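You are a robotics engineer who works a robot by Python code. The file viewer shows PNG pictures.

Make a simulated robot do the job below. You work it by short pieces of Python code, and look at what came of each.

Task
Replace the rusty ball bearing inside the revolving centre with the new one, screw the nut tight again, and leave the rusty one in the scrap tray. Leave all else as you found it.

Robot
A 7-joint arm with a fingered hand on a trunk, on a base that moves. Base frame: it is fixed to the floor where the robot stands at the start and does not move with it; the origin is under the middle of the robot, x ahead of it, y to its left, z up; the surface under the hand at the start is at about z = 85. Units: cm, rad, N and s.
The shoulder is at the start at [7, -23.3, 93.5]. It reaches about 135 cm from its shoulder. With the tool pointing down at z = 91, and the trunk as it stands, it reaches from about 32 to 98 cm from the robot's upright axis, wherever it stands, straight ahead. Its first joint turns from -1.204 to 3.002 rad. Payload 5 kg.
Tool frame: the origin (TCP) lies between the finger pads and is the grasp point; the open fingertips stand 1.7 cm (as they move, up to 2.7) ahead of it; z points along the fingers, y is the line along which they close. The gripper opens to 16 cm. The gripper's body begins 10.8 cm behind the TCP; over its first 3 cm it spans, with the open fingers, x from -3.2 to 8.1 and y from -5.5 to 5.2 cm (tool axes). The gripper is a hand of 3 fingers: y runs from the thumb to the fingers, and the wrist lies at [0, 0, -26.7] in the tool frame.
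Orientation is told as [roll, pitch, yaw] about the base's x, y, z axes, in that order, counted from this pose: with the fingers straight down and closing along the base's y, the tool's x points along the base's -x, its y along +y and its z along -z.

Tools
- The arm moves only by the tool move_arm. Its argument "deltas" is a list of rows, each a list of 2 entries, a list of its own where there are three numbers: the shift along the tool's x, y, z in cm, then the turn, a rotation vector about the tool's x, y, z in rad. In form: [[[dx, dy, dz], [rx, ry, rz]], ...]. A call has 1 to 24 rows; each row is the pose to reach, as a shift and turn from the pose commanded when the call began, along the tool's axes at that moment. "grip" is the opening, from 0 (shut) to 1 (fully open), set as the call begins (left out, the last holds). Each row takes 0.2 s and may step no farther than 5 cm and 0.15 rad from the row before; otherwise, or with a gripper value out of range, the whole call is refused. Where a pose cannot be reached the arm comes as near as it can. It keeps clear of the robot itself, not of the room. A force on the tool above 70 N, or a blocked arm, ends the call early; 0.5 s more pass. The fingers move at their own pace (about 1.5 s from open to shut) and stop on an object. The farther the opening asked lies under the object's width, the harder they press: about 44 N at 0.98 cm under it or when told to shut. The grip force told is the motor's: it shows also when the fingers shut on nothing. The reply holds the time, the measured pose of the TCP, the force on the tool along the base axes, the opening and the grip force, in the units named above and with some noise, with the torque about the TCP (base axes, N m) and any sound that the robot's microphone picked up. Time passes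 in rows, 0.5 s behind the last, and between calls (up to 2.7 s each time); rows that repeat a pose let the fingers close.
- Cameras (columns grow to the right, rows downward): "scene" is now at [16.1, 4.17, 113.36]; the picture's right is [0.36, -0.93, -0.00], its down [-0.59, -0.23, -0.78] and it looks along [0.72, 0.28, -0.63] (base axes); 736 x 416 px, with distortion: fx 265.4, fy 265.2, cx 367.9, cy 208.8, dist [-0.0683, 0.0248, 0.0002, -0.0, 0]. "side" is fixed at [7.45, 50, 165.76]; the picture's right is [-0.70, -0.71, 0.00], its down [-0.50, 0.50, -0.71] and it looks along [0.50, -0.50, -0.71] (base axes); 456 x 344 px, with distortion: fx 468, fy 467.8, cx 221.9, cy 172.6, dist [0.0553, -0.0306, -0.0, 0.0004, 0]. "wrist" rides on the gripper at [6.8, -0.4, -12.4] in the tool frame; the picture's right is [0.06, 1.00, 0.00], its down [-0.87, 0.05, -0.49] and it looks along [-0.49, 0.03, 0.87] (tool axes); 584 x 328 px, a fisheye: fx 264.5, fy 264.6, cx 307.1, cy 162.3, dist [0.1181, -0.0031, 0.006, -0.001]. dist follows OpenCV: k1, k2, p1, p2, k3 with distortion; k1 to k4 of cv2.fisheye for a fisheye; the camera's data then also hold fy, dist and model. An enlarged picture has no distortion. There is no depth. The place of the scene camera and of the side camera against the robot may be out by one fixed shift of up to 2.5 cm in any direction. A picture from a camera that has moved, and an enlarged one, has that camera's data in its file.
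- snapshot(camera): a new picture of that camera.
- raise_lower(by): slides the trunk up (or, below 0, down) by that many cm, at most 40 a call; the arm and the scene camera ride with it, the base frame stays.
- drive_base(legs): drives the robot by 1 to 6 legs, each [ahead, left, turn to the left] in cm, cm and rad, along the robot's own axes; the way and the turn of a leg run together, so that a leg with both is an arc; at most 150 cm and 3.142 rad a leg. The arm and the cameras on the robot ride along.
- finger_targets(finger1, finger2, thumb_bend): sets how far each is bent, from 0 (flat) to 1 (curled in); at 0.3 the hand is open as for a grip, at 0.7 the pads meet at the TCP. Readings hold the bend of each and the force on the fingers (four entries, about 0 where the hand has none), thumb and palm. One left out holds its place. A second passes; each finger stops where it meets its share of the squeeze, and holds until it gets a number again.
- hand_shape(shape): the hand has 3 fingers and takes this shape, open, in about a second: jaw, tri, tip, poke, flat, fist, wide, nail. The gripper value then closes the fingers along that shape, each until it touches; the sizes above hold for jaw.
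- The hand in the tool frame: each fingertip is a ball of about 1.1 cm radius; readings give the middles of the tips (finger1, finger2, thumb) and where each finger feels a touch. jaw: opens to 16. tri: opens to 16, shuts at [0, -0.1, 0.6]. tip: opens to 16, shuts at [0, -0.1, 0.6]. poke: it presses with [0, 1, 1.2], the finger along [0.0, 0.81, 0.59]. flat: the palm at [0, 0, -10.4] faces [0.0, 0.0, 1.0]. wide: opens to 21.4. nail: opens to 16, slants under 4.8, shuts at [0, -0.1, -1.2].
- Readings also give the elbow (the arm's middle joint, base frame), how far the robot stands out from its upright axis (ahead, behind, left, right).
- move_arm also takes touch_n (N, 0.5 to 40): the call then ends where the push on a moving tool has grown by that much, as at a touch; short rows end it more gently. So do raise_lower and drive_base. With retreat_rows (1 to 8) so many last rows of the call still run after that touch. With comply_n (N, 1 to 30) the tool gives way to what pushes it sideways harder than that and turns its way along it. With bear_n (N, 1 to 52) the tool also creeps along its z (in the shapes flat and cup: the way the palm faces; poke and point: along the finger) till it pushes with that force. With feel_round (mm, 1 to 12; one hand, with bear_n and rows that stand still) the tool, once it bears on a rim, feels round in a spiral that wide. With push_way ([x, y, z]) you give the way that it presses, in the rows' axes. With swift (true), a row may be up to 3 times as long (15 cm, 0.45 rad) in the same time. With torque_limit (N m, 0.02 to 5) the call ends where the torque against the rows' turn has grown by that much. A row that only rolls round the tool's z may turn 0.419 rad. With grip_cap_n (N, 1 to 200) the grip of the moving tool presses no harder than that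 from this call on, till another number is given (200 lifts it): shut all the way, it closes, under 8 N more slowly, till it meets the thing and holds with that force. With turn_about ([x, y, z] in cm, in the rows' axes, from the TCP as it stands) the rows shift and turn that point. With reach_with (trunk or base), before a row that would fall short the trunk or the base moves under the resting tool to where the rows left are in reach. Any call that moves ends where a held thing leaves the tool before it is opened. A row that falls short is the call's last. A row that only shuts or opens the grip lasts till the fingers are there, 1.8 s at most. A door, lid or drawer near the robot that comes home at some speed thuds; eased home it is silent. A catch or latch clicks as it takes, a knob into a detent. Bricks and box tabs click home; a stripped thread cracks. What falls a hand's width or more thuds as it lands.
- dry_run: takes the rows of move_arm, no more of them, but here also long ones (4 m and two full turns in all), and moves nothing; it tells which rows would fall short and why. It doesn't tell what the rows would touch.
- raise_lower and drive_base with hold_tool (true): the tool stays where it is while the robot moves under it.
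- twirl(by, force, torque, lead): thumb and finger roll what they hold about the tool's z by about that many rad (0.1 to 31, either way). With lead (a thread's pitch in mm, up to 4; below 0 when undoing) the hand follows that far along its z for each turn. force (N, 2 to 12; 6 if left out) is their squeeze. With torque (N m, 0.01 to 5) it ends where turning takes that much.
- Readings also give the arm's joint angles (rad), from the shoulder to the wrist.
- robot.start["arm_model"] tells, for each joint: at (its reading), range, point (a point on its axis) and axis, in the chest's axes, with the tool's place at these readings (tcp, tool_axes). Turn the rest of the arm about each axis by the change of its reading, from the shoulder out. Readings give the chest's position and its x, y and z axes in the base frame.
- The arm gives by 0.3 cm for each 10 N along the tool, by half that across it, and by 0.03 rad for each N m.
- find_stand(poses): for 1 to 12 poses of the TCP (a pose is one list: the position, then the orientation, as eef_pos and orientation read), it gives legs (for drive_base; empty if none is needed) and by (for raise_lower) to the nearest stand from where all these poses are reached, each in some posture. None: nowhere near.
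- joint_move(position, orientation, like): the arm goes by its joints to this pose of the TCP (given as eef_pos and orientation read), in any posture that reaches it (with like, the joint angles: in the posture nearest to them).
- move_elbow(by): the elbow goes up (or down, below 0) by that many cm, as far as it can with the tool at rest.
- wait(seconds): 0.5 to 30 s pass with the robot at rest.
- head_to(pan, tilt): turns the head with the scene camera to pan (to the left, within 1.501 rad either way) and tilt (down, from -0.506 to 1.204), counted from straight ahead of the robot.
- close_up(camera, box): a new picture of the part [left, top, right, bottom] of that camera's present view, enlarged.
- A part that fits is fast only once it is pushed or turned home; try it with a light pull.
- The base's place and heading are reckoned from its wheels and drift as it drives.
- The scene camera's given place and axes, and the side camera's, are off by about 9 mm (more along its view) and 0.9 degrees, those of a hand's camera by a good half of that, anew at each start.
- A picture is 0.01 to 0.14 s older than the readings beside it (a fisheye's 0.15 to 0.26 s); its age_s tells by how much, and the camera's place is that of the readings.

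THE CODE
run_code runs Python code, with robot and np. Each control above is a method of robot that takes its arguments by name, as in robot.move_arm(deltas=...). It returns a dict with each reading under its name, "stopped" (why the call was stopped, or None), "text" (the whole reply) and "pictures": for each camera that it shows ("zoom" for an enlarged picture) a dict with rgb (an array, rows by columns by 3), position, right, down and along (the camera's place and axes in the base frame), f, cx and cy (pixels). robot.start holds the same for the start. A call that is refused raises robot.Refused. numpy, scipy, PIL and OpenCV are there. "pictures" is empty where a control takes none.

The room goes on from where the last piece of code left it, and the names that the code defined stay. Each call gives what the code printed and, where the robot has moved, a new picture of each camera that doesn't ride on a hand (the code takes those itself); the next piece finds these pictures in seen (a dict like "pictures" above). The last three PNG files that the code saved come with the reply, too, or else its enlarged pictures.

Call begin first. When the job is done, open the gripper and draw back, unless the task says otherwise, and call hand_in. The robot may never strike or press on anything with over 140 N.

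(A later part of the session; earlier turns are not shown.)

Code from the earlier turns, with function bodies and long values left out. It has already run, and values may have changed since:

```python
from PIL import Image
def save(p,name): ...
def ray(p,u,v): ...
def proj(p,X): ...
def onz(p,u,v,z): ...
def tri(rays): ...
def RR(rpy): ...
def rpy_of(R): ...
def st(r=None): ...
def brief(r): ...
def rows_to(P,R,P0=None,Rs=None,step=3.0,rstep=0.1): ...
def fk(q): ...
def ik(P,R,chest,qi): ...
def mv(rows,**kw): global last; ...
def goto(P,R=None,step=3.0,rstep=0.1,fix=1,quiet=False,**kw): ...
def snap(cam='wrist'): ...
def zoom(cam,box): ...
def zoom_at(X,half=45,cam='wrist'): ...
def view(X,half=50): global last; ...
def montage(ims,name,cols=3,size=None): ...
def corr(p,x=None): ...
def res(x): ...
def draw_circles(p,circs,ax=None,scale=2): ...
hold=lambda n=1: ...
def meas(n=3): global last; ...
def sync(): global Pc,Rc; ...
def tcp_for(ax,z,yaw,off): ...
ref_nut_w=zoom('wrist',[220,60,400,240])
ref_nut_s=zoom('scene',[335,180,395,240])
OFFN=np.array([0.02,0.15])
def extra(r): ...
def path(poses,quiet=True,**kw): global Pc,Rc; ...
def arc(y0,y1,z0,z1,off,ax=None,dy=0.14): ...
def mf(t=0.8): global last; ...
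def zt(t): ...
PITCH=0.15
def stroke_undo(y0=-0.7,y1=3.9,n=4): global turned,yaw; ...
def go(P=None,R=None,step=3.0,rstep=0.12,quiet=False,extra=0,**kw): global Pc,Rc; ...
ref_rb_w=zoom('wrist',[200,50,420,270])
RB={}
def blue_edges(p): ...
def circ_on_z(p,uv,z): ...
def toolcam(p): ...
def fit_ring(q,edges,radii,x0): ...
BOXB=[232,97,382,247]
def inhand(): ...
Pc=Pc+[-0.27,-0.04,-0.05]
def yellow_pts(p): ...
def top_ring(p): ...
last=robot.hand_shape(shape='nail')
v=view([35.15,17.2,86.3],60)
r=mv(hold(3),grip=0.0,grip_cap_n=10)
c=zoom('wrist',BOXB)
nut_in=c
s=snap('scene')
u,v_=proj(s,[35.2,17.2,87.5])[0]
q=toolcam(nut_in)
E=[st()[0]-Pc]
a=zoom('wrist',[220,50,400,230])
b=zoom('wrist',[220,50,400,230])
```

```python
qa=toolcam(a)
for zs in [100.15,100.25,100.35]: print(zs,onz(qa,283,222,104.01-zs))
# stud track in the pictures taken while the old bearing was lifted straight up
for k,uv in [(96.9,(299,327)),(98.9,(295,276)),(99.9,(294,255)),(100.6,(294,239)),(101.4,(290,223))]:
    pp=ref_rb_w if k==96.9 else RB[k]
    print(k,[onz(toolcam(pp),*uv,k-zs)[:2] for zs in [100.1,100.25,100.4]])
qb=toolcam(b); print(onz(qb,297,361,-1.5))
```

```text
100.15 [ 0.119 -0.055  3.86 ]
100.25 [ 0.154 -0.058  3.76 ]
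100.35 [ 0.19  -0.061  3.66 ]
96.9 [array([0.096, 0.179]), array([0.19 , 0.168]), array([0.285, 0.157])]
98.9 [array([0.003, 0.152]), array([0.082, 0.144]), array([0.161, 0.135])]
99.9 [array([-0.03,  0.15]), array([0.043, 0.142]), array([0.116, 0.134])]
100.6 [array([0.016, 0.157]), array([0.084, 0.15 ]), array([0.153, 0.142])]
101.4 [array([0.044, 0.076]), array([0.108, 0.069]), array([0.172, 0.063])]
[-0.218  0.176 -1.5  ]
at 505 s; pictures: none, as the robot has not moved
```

```python
mf(1.0)
def overlay_tool(cx,cy,ztcp,name):
    z=zoom('wrist',[245,85,365,205]); q=toolcam(z)
    im=draw_circles(q,[(1.465,ztcp-99.6),(1.035,ztcp-99.6),(1.365,-0.2),(0.5,-1.5),(1.365,-1.5)],ax=[cx,cy],scale=2)
    Image.fromarray(im).save(name); return z
b=overlay_tool(-0.22,0.18,101.17,'a.png')
```

```text
at 506 s; pictures: scene, side, a.png
```

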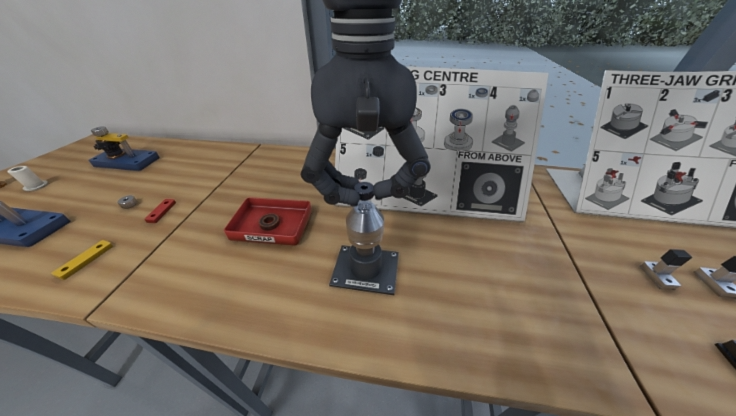

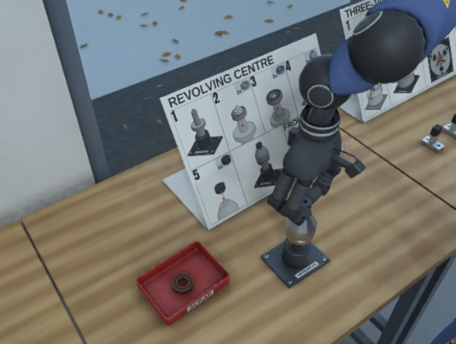

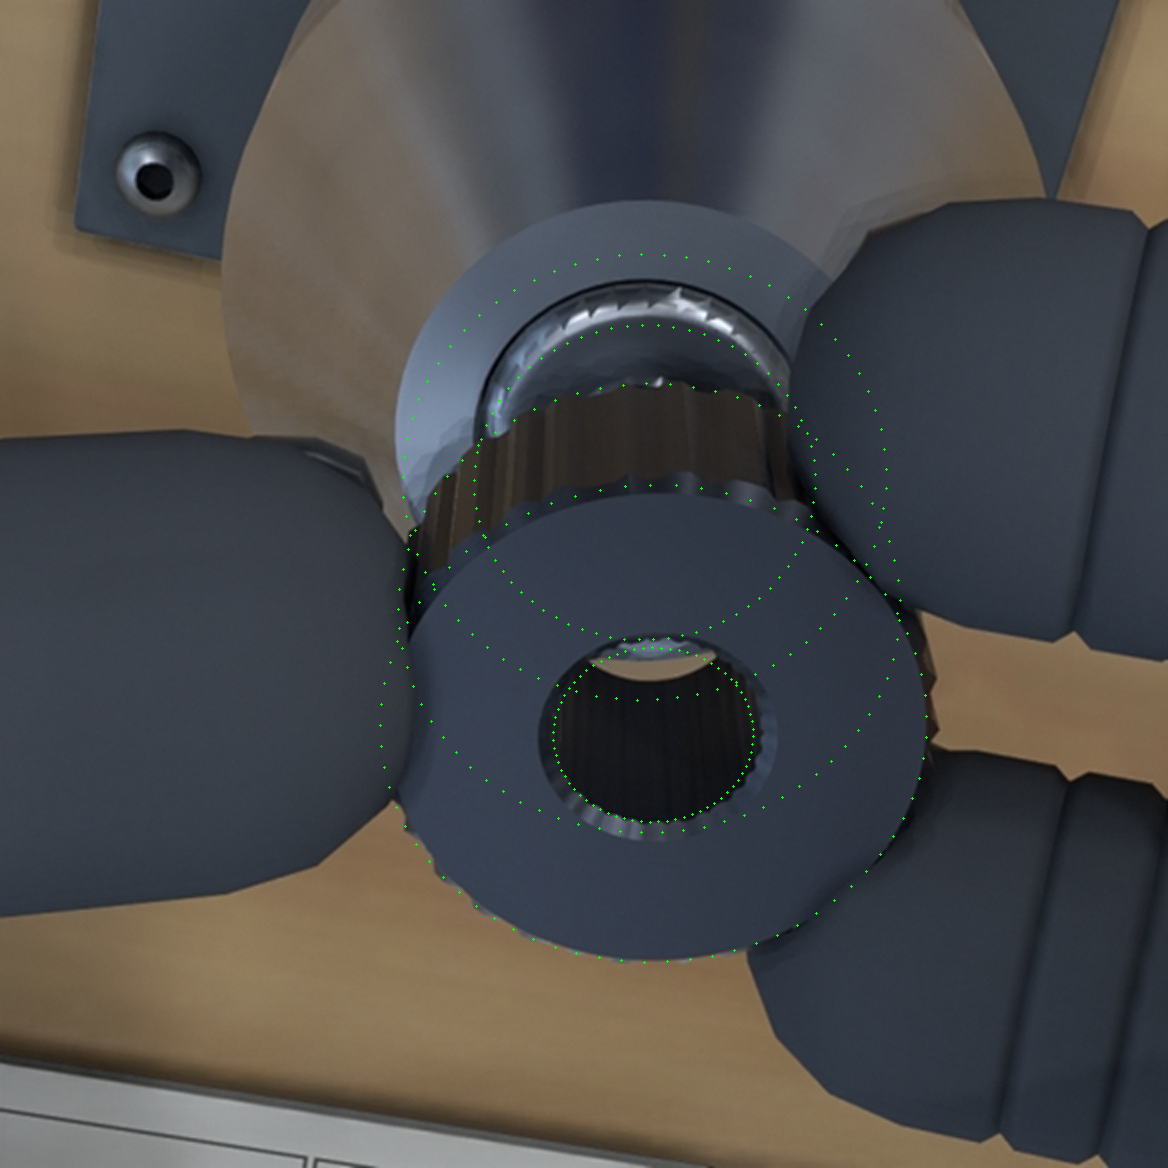

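```python
go(Pc+[-0.3,-0.03,0],quiet=True)
go(Pc+[0,0,-0.75],step=0.2,touch_n=2.5); print(mf(1.0))
b=overlay_tool(-0.22,0.195,st()[0][2],'a.png')
montage([ref_nut_s,zoom('scene',[335,180,395,240])],'b.png',cols=2)
```

```text
t 508.1 pos [37.23, 1.66, 100.43] ori [0.0, 0.003, -0.002] F [0.3, -0.6, -0.6] M [0.0, 0.0, -0.03] w 1.61 gf 10.0 stop None
   cmd [ 37.15   1.72 100.45] [0. 0. 0.] err [ 0.08 -0.06 -0.02]
[-0.17  0.3  -0.31]
at 509 s; pictures: scene, side, a.png, b.png
```

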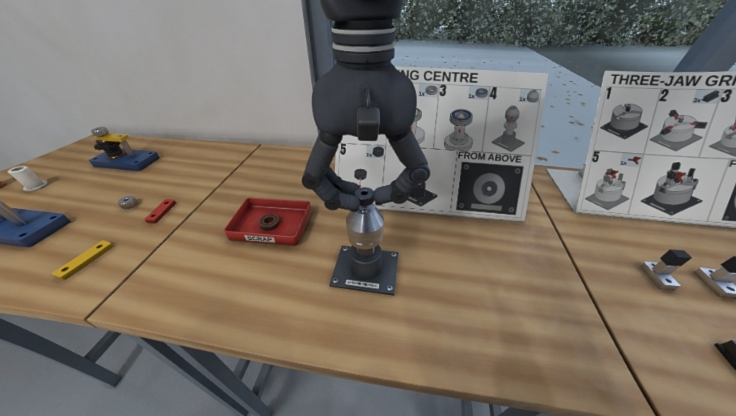

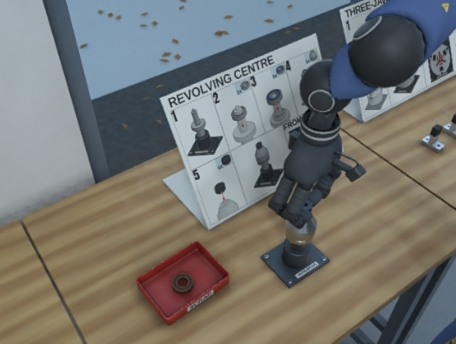

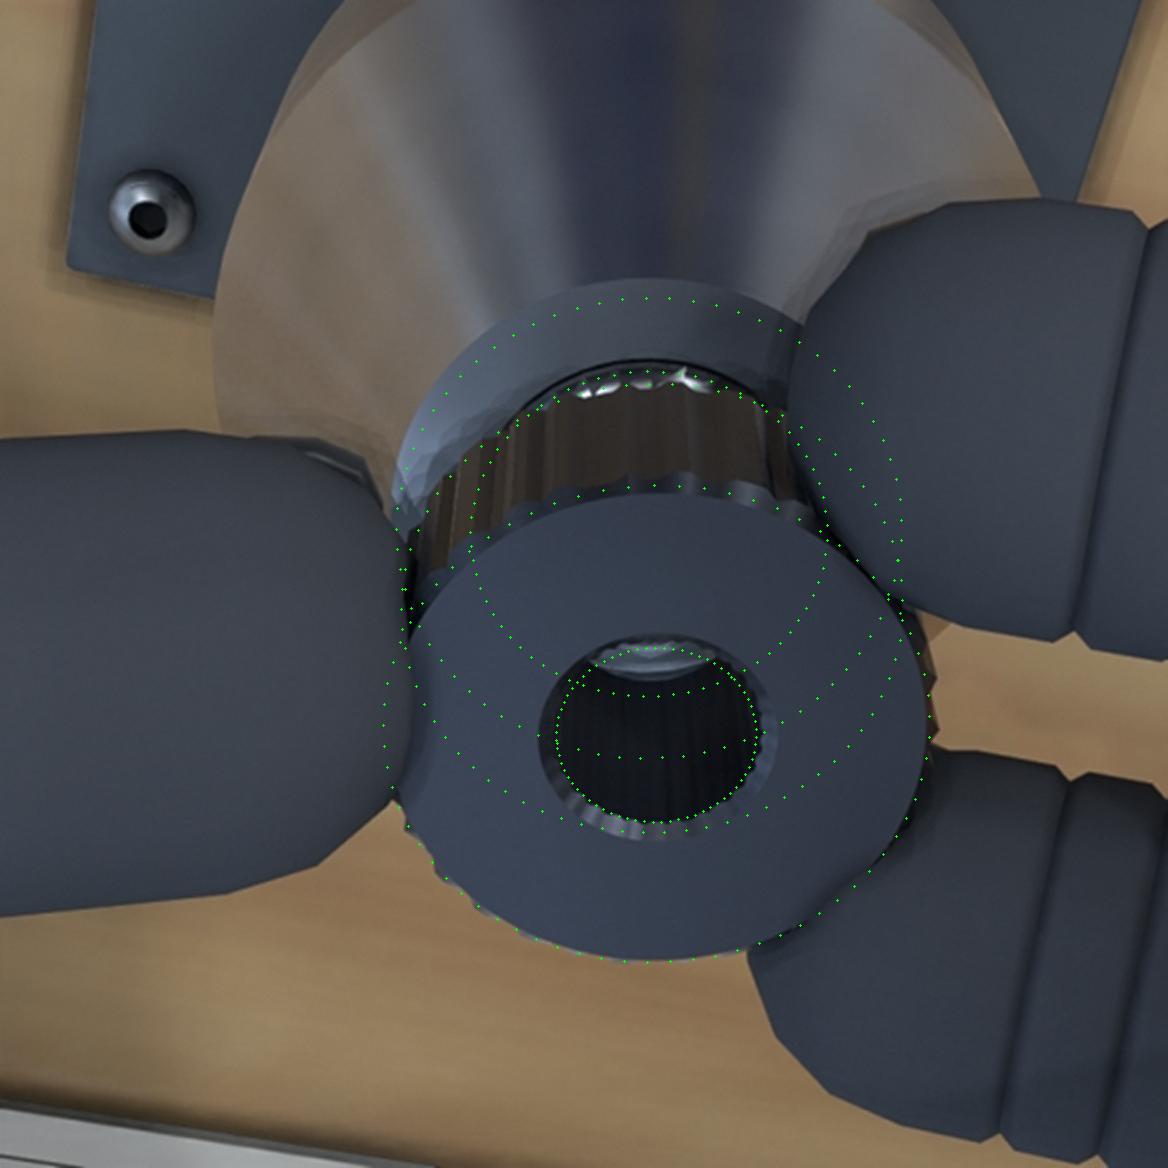

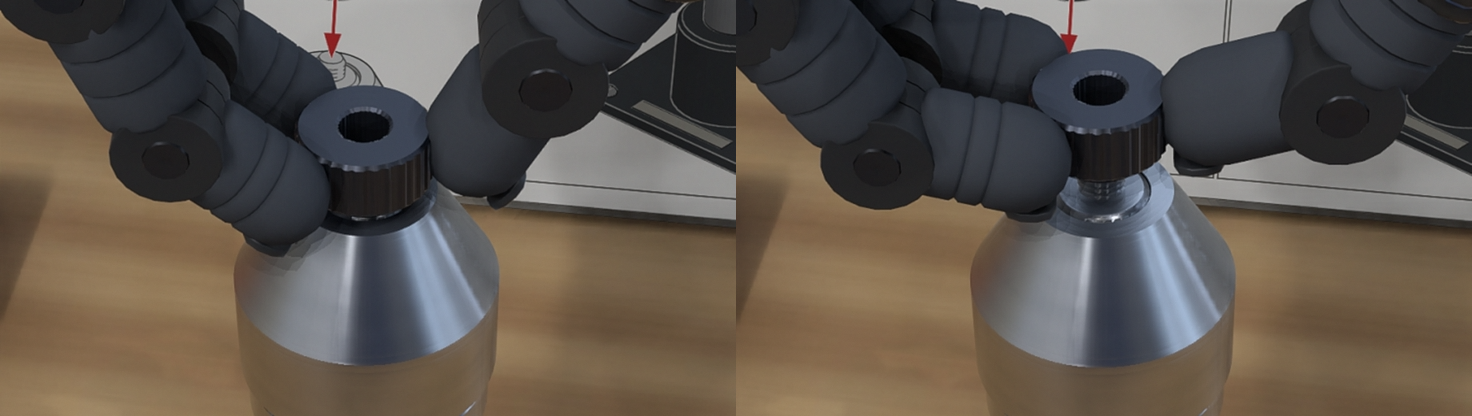

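```python
OFFN2=np.array([-0.22,0.195]); AXc=np.array([37.32,1.915])
go(*tcp_for(AXc,100.9,0,OFFN2),quiet=True)
path(arc(0,3.14,100.9,100.9,OFFN2,ax=AXc)); yaw=3.14
go(*tcp_for(AXc,100.5,yaw,OFFN2),step=0.2,touch_n=2.5); print(mf(1.0))
b=overlay_tool(-0.22,0.195,st()[0][2],'a.png')
montage([ref_nut_s,zoom('scene',[335,180,395,240])],'b.png',cols=2)
```

```text
t 515.5 pos [37.53, 2.05, 100.57] ori [-0.005, -0.003, 3.137] F [0.3, 0.5, -0.3] M [0.03, -0.01, -0.03] w 1.61 gf 9.8 stop None
   cmd [ 37.54   2.11 100.5 ] [0.   0.   3.14] err [-0.01 -0.06  0.07]
[-0.15 -0.05 -0.32]
at 517 s; pictures: scene, side, a.png, b.png
```

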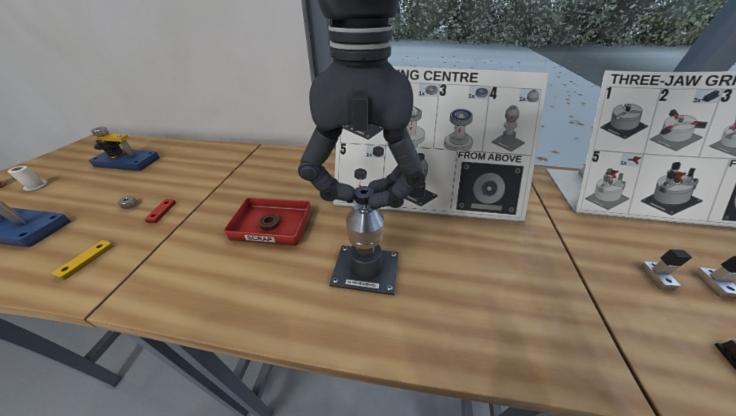

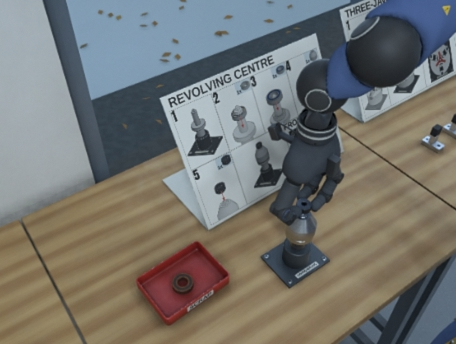

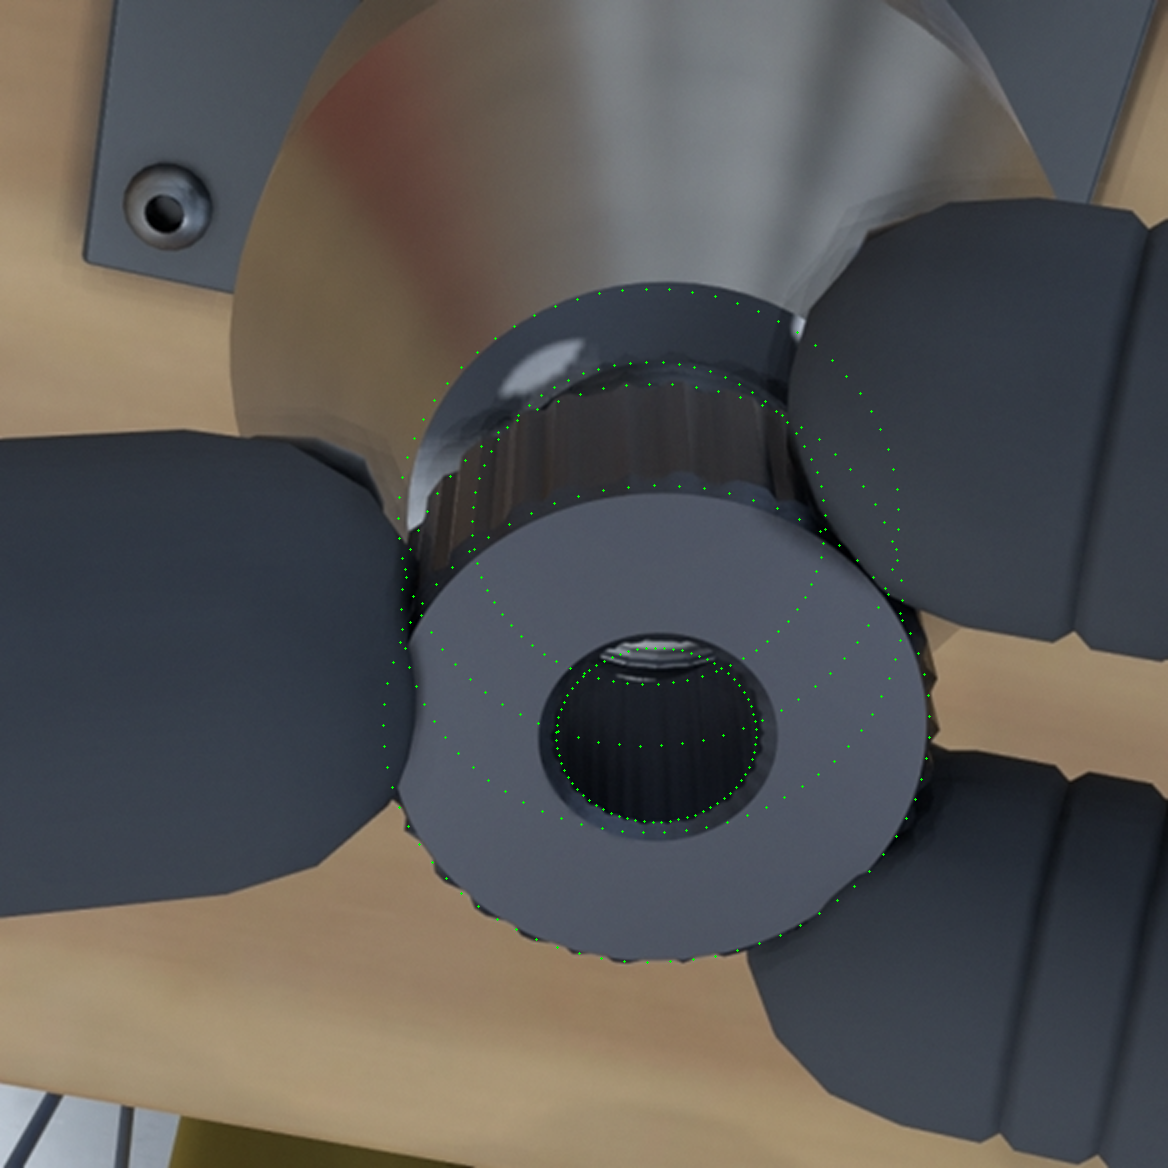

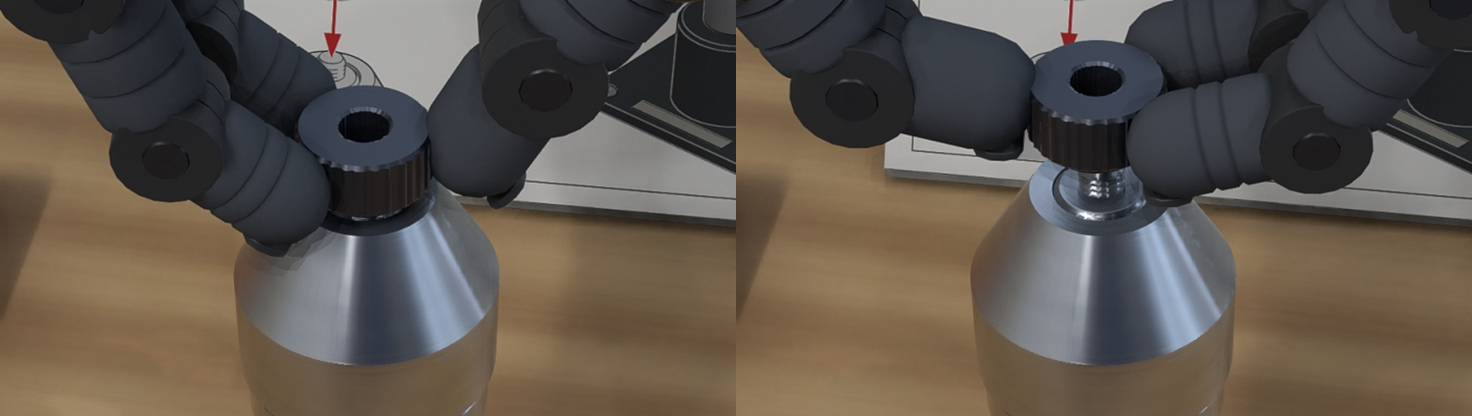

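```python
AXc=AXc+[0.01,-0.02]
path(arc(yaw,4.5,100.5,100.5,OFFN2,ax=AXc)); yaw=4.5
for i in range(10):
    go(Pc-[0,0,0.1],quiet=True); f=mf(0.6); print(Pc[2].round(2),st()[0],f,last['moment'],extra(last))
    if f[2]>1.5: break
b=overlay_tool(-0.22,0.195,st()[0][2],'a.png')
montage([ref_nut_s,zoom('scene',[335,180,395,240])],'b.png',cols=2)
```

```text
100.4 [ 37.22   2.31 100.44] [-0.16 -0.11 -0.67] [-0.02, 0.0, 0.03] []
100.3 [ 37.18   2.01 100.33] [ 0.    0.08 -0.7 ] [0.02, 0.04, 0.01] []
100.2 [ 37.38   2.15 100.22] [ 1.68 -2.4  -0.21] [0.06, 0.09, -0.01] []
100.1 [ 37.3    2.06 100.07] [ 1.04 -4.66 -0.28] [0.01, -0.03, -0.02] []
100.0 [ 37.27   2.06 100.06] [ 2.94 -4.45  0.07] [0.05, 0.02, 0.02] []
99.9 [ 37.28   2.06 100.01] [ 1.27 -4.32  2.54] [0.04, 0.03, -0.02] []
at 525 s; pictures: scene, side, a.png, b.png
```

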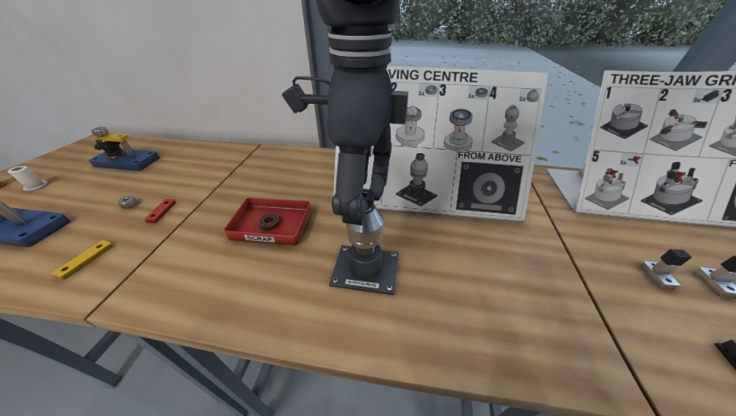

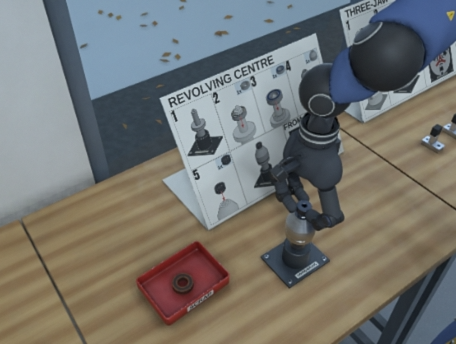

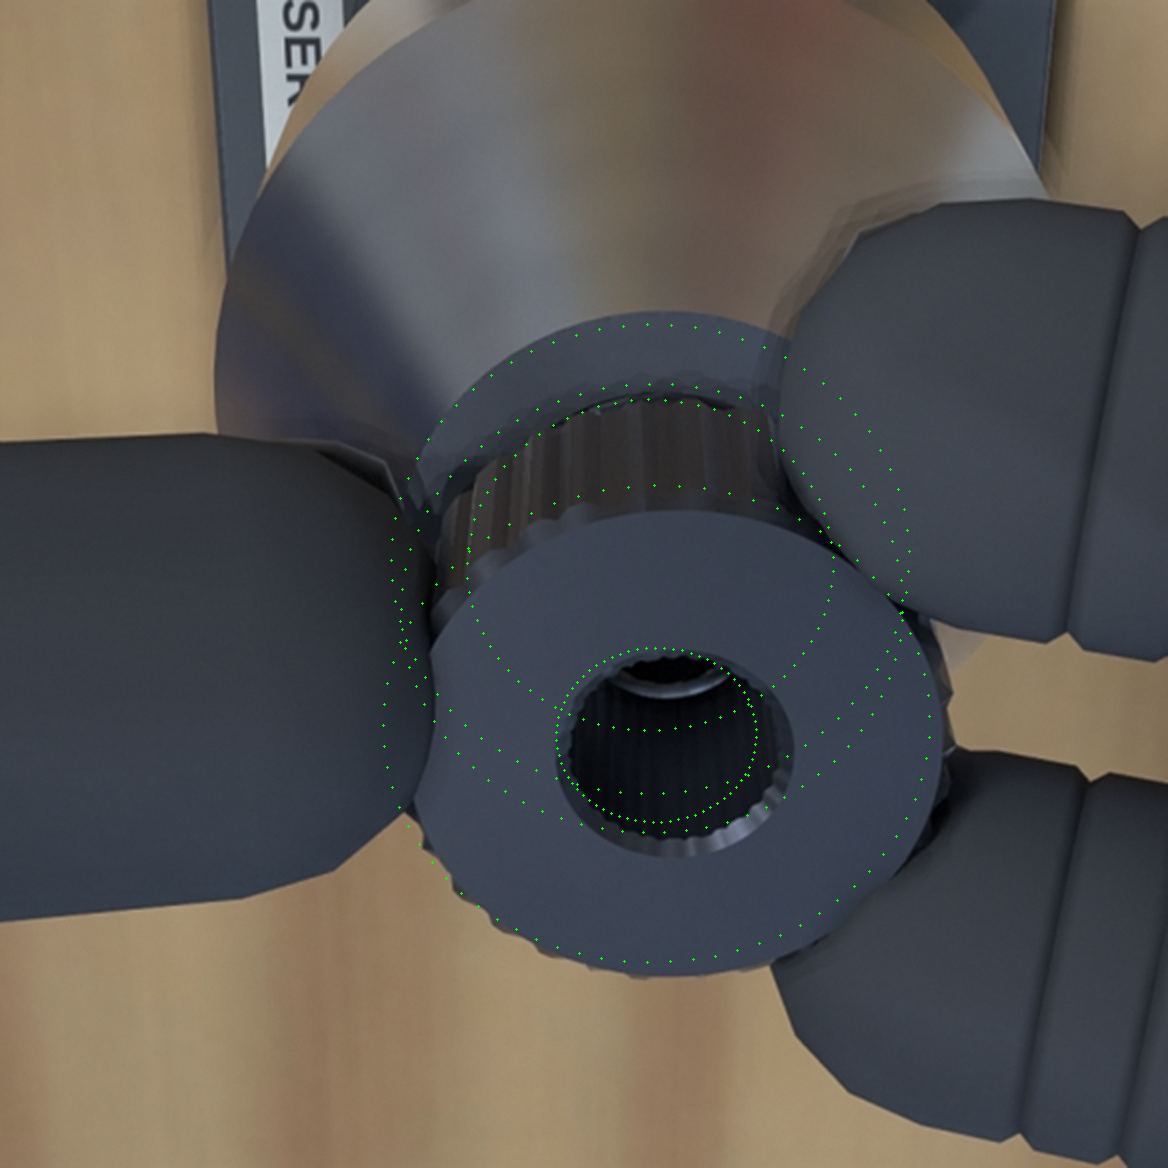

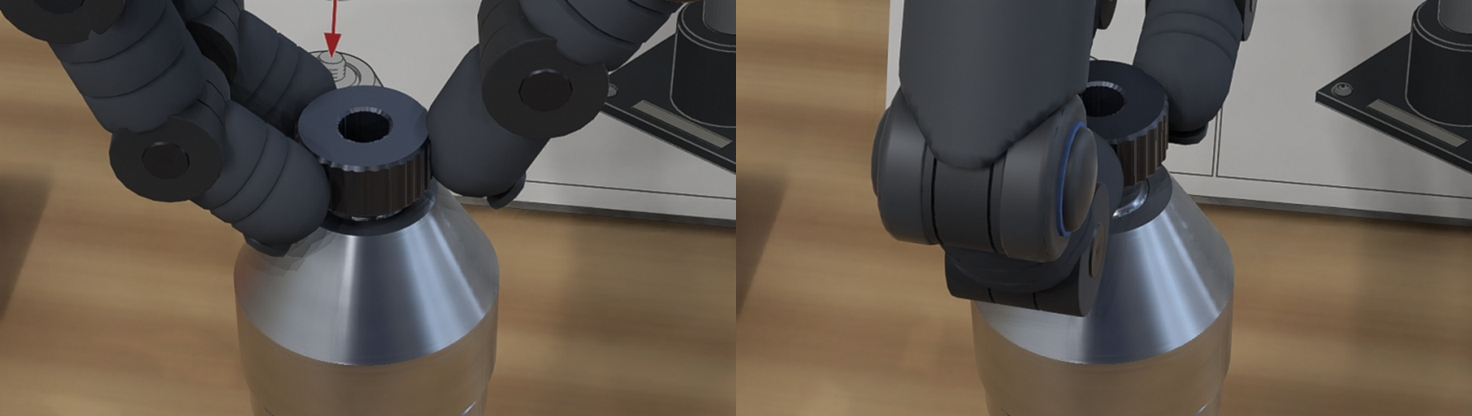

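```python
AXc=AXc+[0.03,-0.08]
go(*tcp_for(AXc,Pc[2],yaw,OFFN2),quiet=True); print(mf(0.6))
tin=0
def turn_in(dy,fz=2.0,off=None,tl=0.15):
    global yaw,tin,AXc
    off=OFFN2 if off is None else off
    r=path(arc(yaw,yaw-dy,Pc[2],Pc[2]-PITCH*dy/6.283,off,ax=AXc,dy=0.1),torque_limit=tl)
    if r['stopped']: print('STOP',r['stopped']); return r
    yaw-=dy; tin+=dy
    f=mf(0.5); print(round(yaw,2),round(tin,2),Pc[2].round(2),st()[0],f,last['moment'],last['finger forces'],extra(r))
    AXc=AXc+np.clip(f[:2]*0.012,-.05,.05)
    go(*tcp_for(AXc,Pc[2]+np.clip((f[2]-fz)*0.03,-.06,.06),yaw,off),quiet=True)
    return r
for i in range(7):
    r=turn_in(0.4)
    if r['stopped']: break
b=overlay_tool(-0.22,0.195,st()[0][2],'a.png')
montage([ref_nut_s,zoom('scene',[335,180,395,240])],'b.png',cols=2)
```

```text
[ 1.82 -2.05  2.45]
4.1 0.4 99.89 [ 37.51   2.12 100.02] [ 0.12 -1.05  3.18] [0.03, -0.04, 0.05] [4.1, 9.1, 0.0, 0.0, 9.2, 0.0] []
3.7 0.8 99.92 [37.43  2.05 99.97] [ 0.94 -3.91  0.83] [0.04, -0.01, 0.01] [4.5, 10.4, 0.1, 0.1, 7.2, 0.1] []
3.3 1.2 99.87 [37.62  2.06 99.88] [-3.37 -0.56  2.29] [0.01, -0.07, 0.03] [3.0, 9.8, 0.0, 0.0, 9.0, 0.0] []
2.9 1.6 99.87 [37.67  1.95 99.84] [-0.3  -0.71  2.67] [0.0, -0.05, 0.02] [3.6, 9.1, 0.1, 0.0, 8.8, 0.0] []
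2.5 2.0 99.88 [37.68  1.85 99.97] [-4.5   3.99  1.3 ] [-0.05, -0.07, 0.03] [1.9, 10.1, 0.0, 0.1, 8.8, 0.1] []
2.1 2.4 99.85 [37.64  1.84 99.93] [-1.75  4.25  2.23] [-0.05, -0.04, 0.02] [2.2, 9.6, 0.0, 0.0, 9.4, 0.0] []
1.7 2.8 99.85 [37.59  1.83 99.94] [-0.59 -0.73  0.4 ] [-0.03, 0.0, 0.01] [3.6, 8.3, 0.1, 0.0, 8.0, 0.1] []
at 541 s; pictures: scene, side, a.png, b.png
```

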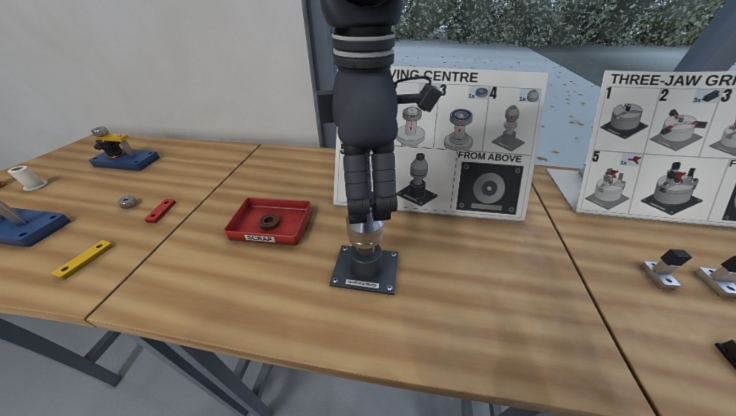

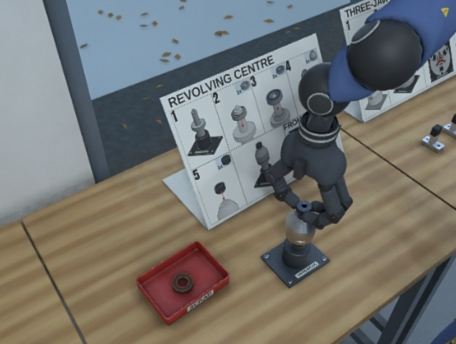

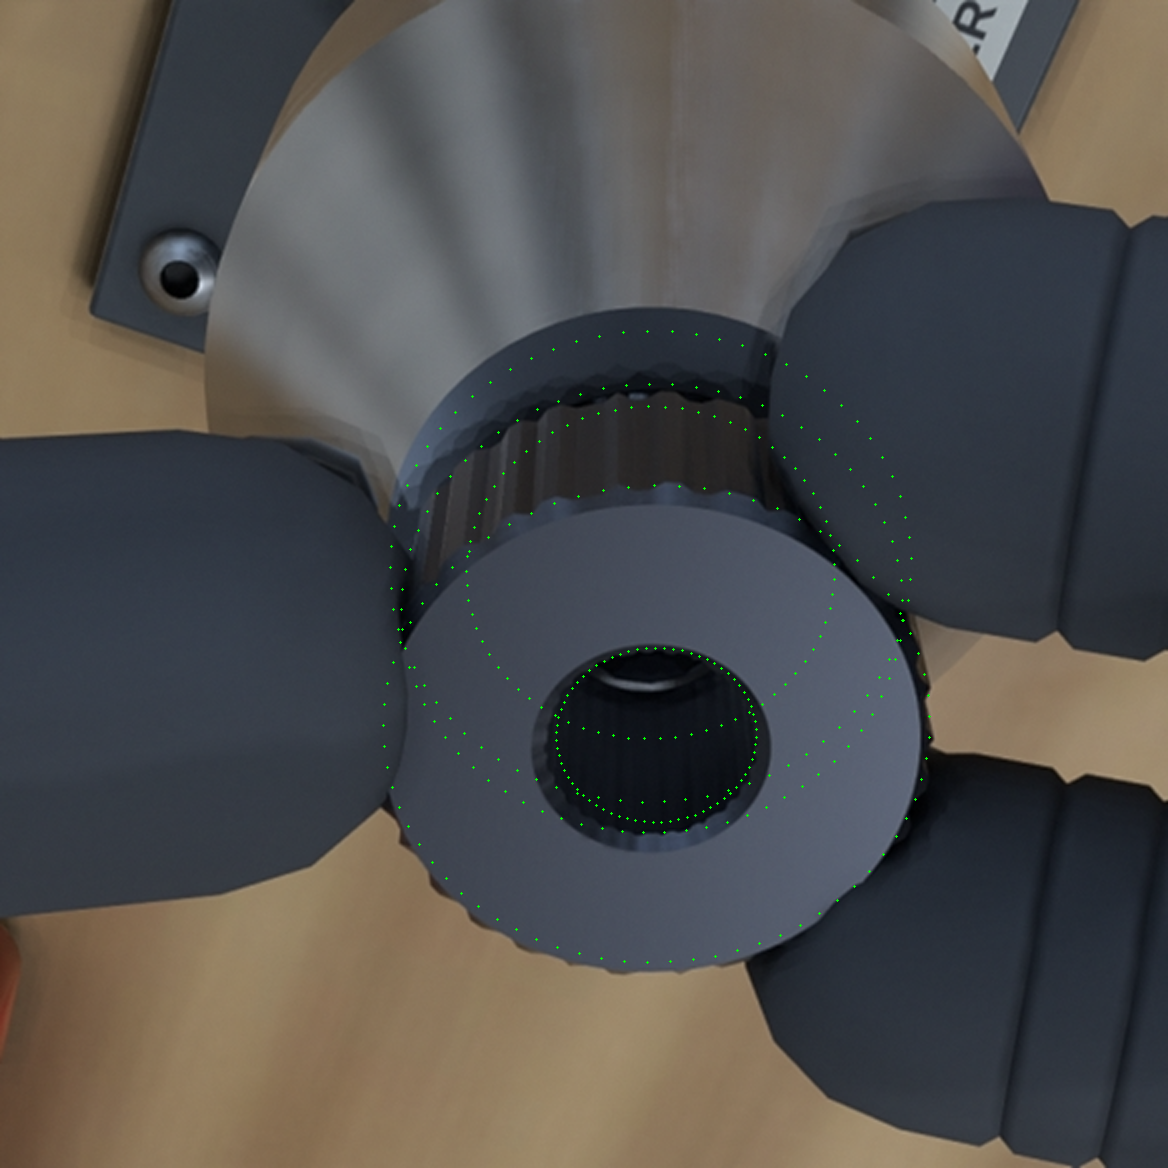

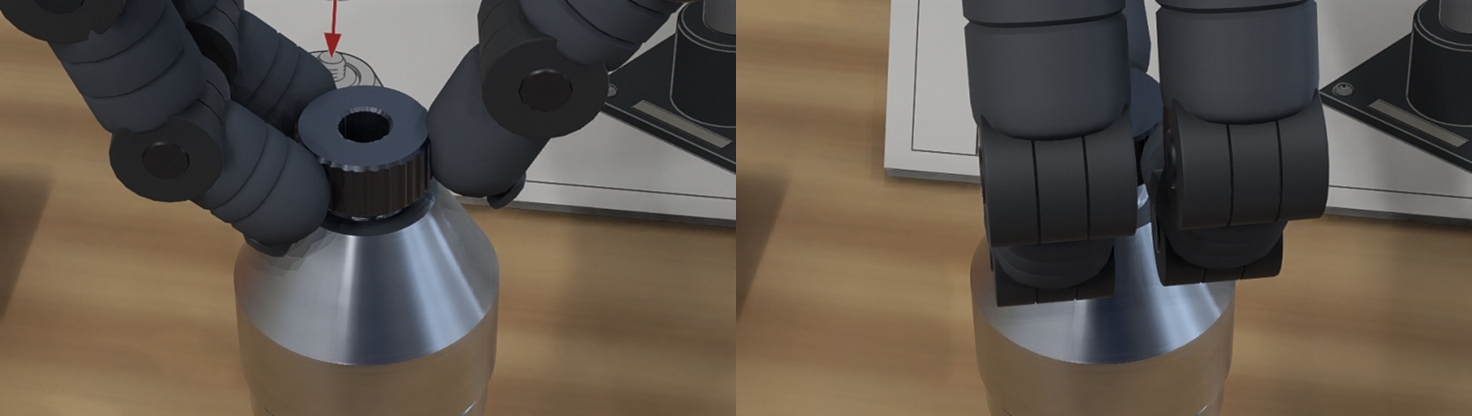

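```python
for i in range(6):
    r=turn_in(0.42)
    if r['stopped']: break
f0=mf(); 
for k in range(3):
    go(Pc+[0,0,0.1],quiet=True); print('pull',mf())
go(Pc-[0,0,0.25],quiet=True); print(mf())
b=overlay_tool(-0.22,0.195,st()[0][2],'a.png')
montage([ref_nut_s,zoom('scene',[335,180,395,240])],'b.png',cols=2)
```

```text
1.28 3.22 99.79 [37.51  1.72 99.91] [1.68 1.32 3.67] [-0.05, 0.06, 0.01] [2.9, 8.4, 0.1, 0.0, 9.6, 0.0] []
0.86 3.64 99.83 [37.45  1.75 99.94] [ 2.82  3.92 -0.44] [-0.1, 0.06, 0.01] [1.9, 9.1, 0.1, 0.0, 8.2, 0.0] []
0.44 4.06 99.76 [37.37  1.72 99.88] [3.58 0.78 3.32] [-0.01, 0.07, -0.01] [2.2, 9.2, 0.0, 0.1, 9.5, 0.1] []
0.02 4.48 99.79 [37.32  1.76 99.92] [2.76 1.89 0.15] [-0.02, 0.04, 0.04] [2.6, 9.4, 0.1, 0.0, 7.5, 0.1] []
-0.4 4.9 99.72 [37.22  1.81 99.9 ] [ 4.57 -1.17  3.58] [0.05, 0.02, -0.01] [2.5, 9.3, 0.0, 0.0, 8.4, 0.0] []
-0.82 5.32 99.76 [37.23  1.9  99.72] [-0.12 -1.37  2.83] [0.03, 0.03, 0.04] [3.9, 7.4, 0.0, 0.0, 8.3, 0.0] []
pull [0.05 0.33 0.33]
pull [-0.16  0.32 -2.75]
pull [-0.66  0.44 -4.68]
[-0.45  0.06  0.86]
at 559 s; pictures: scene, side, a.png, b.png
```

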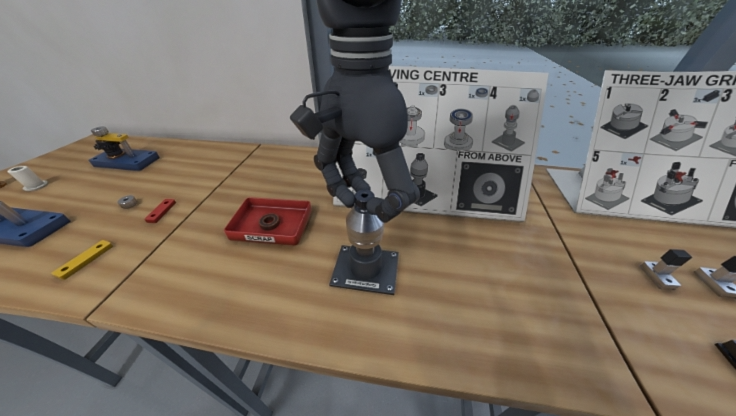

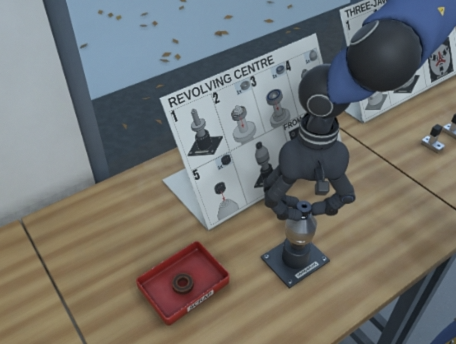

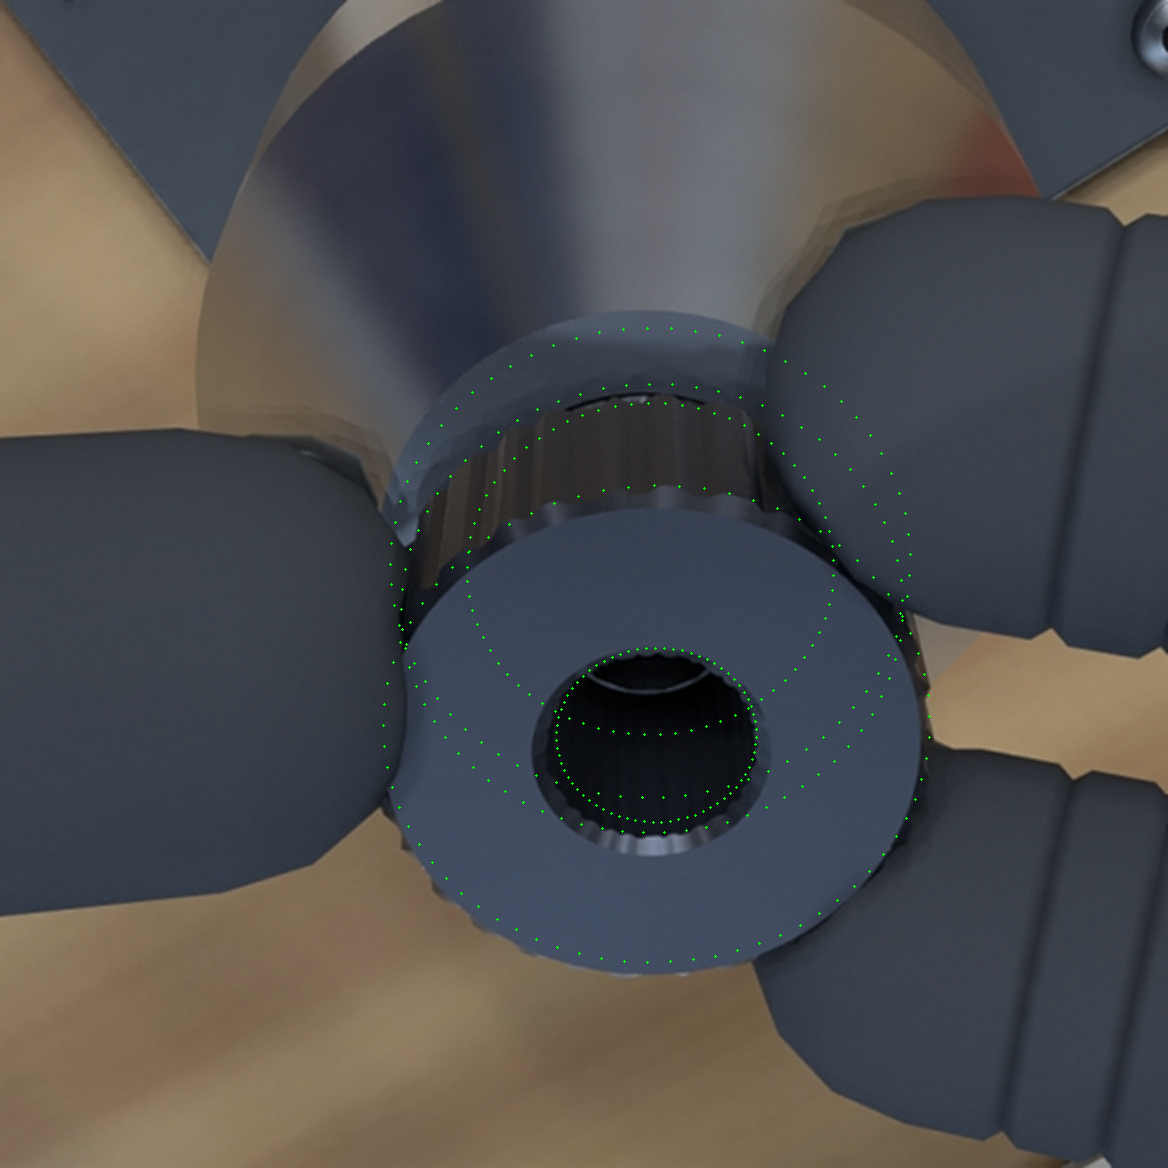

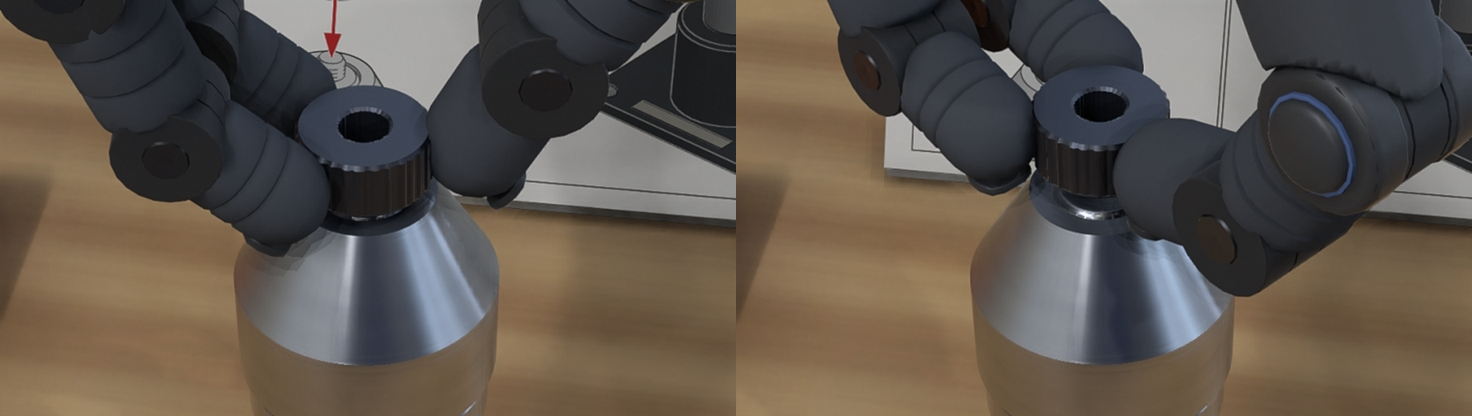

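```python
print(AXc,Pc,st()[0]-Pc)
mv(hold(3),grip=0.24); go(Pc+[0,0,5],step=1,quiet=True)
last=robot.hand_shape(shape='tip'); mv(hold(2),grip=0.25)
E=[]
AXc=np.array([37.40,1.92])
go(*tcp_for(AXc,104.8,yaw,OFFN),quiet=True)
for y1 in [0.4,1.6,2.8,4.0]:
    path(arc(yaw,y1,104.8,104.8,OFFN,ax=AXc)); yaw=y1; E.append(st()[0]-Pc)
print(np.mean(E,0))
go(*tcp_for(AXc,101.6,yaw,OFFN),step=0.6,touch_n=5)
r=mv(hold(4),grip=0.0,grip_cap_n=12); print(mf(),last['finger forces'],last['fingertips'],last.get('touch'))
montage([ref_nut_w,zoom('wrist',[220,60,400,240])],'a.png',cols=2)
montage([ref_nut_s,zoom('scene',[335,180,395,240])],'b.png',cols=2)
```

```text
[37.429  1.894] [37.137  1.922 99.836] [ 0.063 -0.042  0.124]
[ 0.07  -0.001  0.033]
t 577.4 pos [37.3, 2.15, 101.62] ori [-0.002, -0.004, -2.288] F [0.2, -0.1, 0.2] M [0.01, -0.02, -0.01] w 4.02 gf 0.1 stop None
   cmd [ 37.273   2.003 101.6  ] [ 0.     0.    -2.283] err [0.027 0.147 0.02 ]
[ 0.73 -0.53 -0.22] [3.3, 4.9, 0.0, 0.0, 7.1, 0.0] [[1.52, 1.63, 0.53], [-1.49, 1.89, 0.62], [-0.01, -2.3, 0.37]] [[0.78, 1.08, 0.57], [-1.04, 1.26, 0.66], [-0.19, -1.13, 0.38]]
at 580 s; pictures: scene, side, a.png, b.png
```

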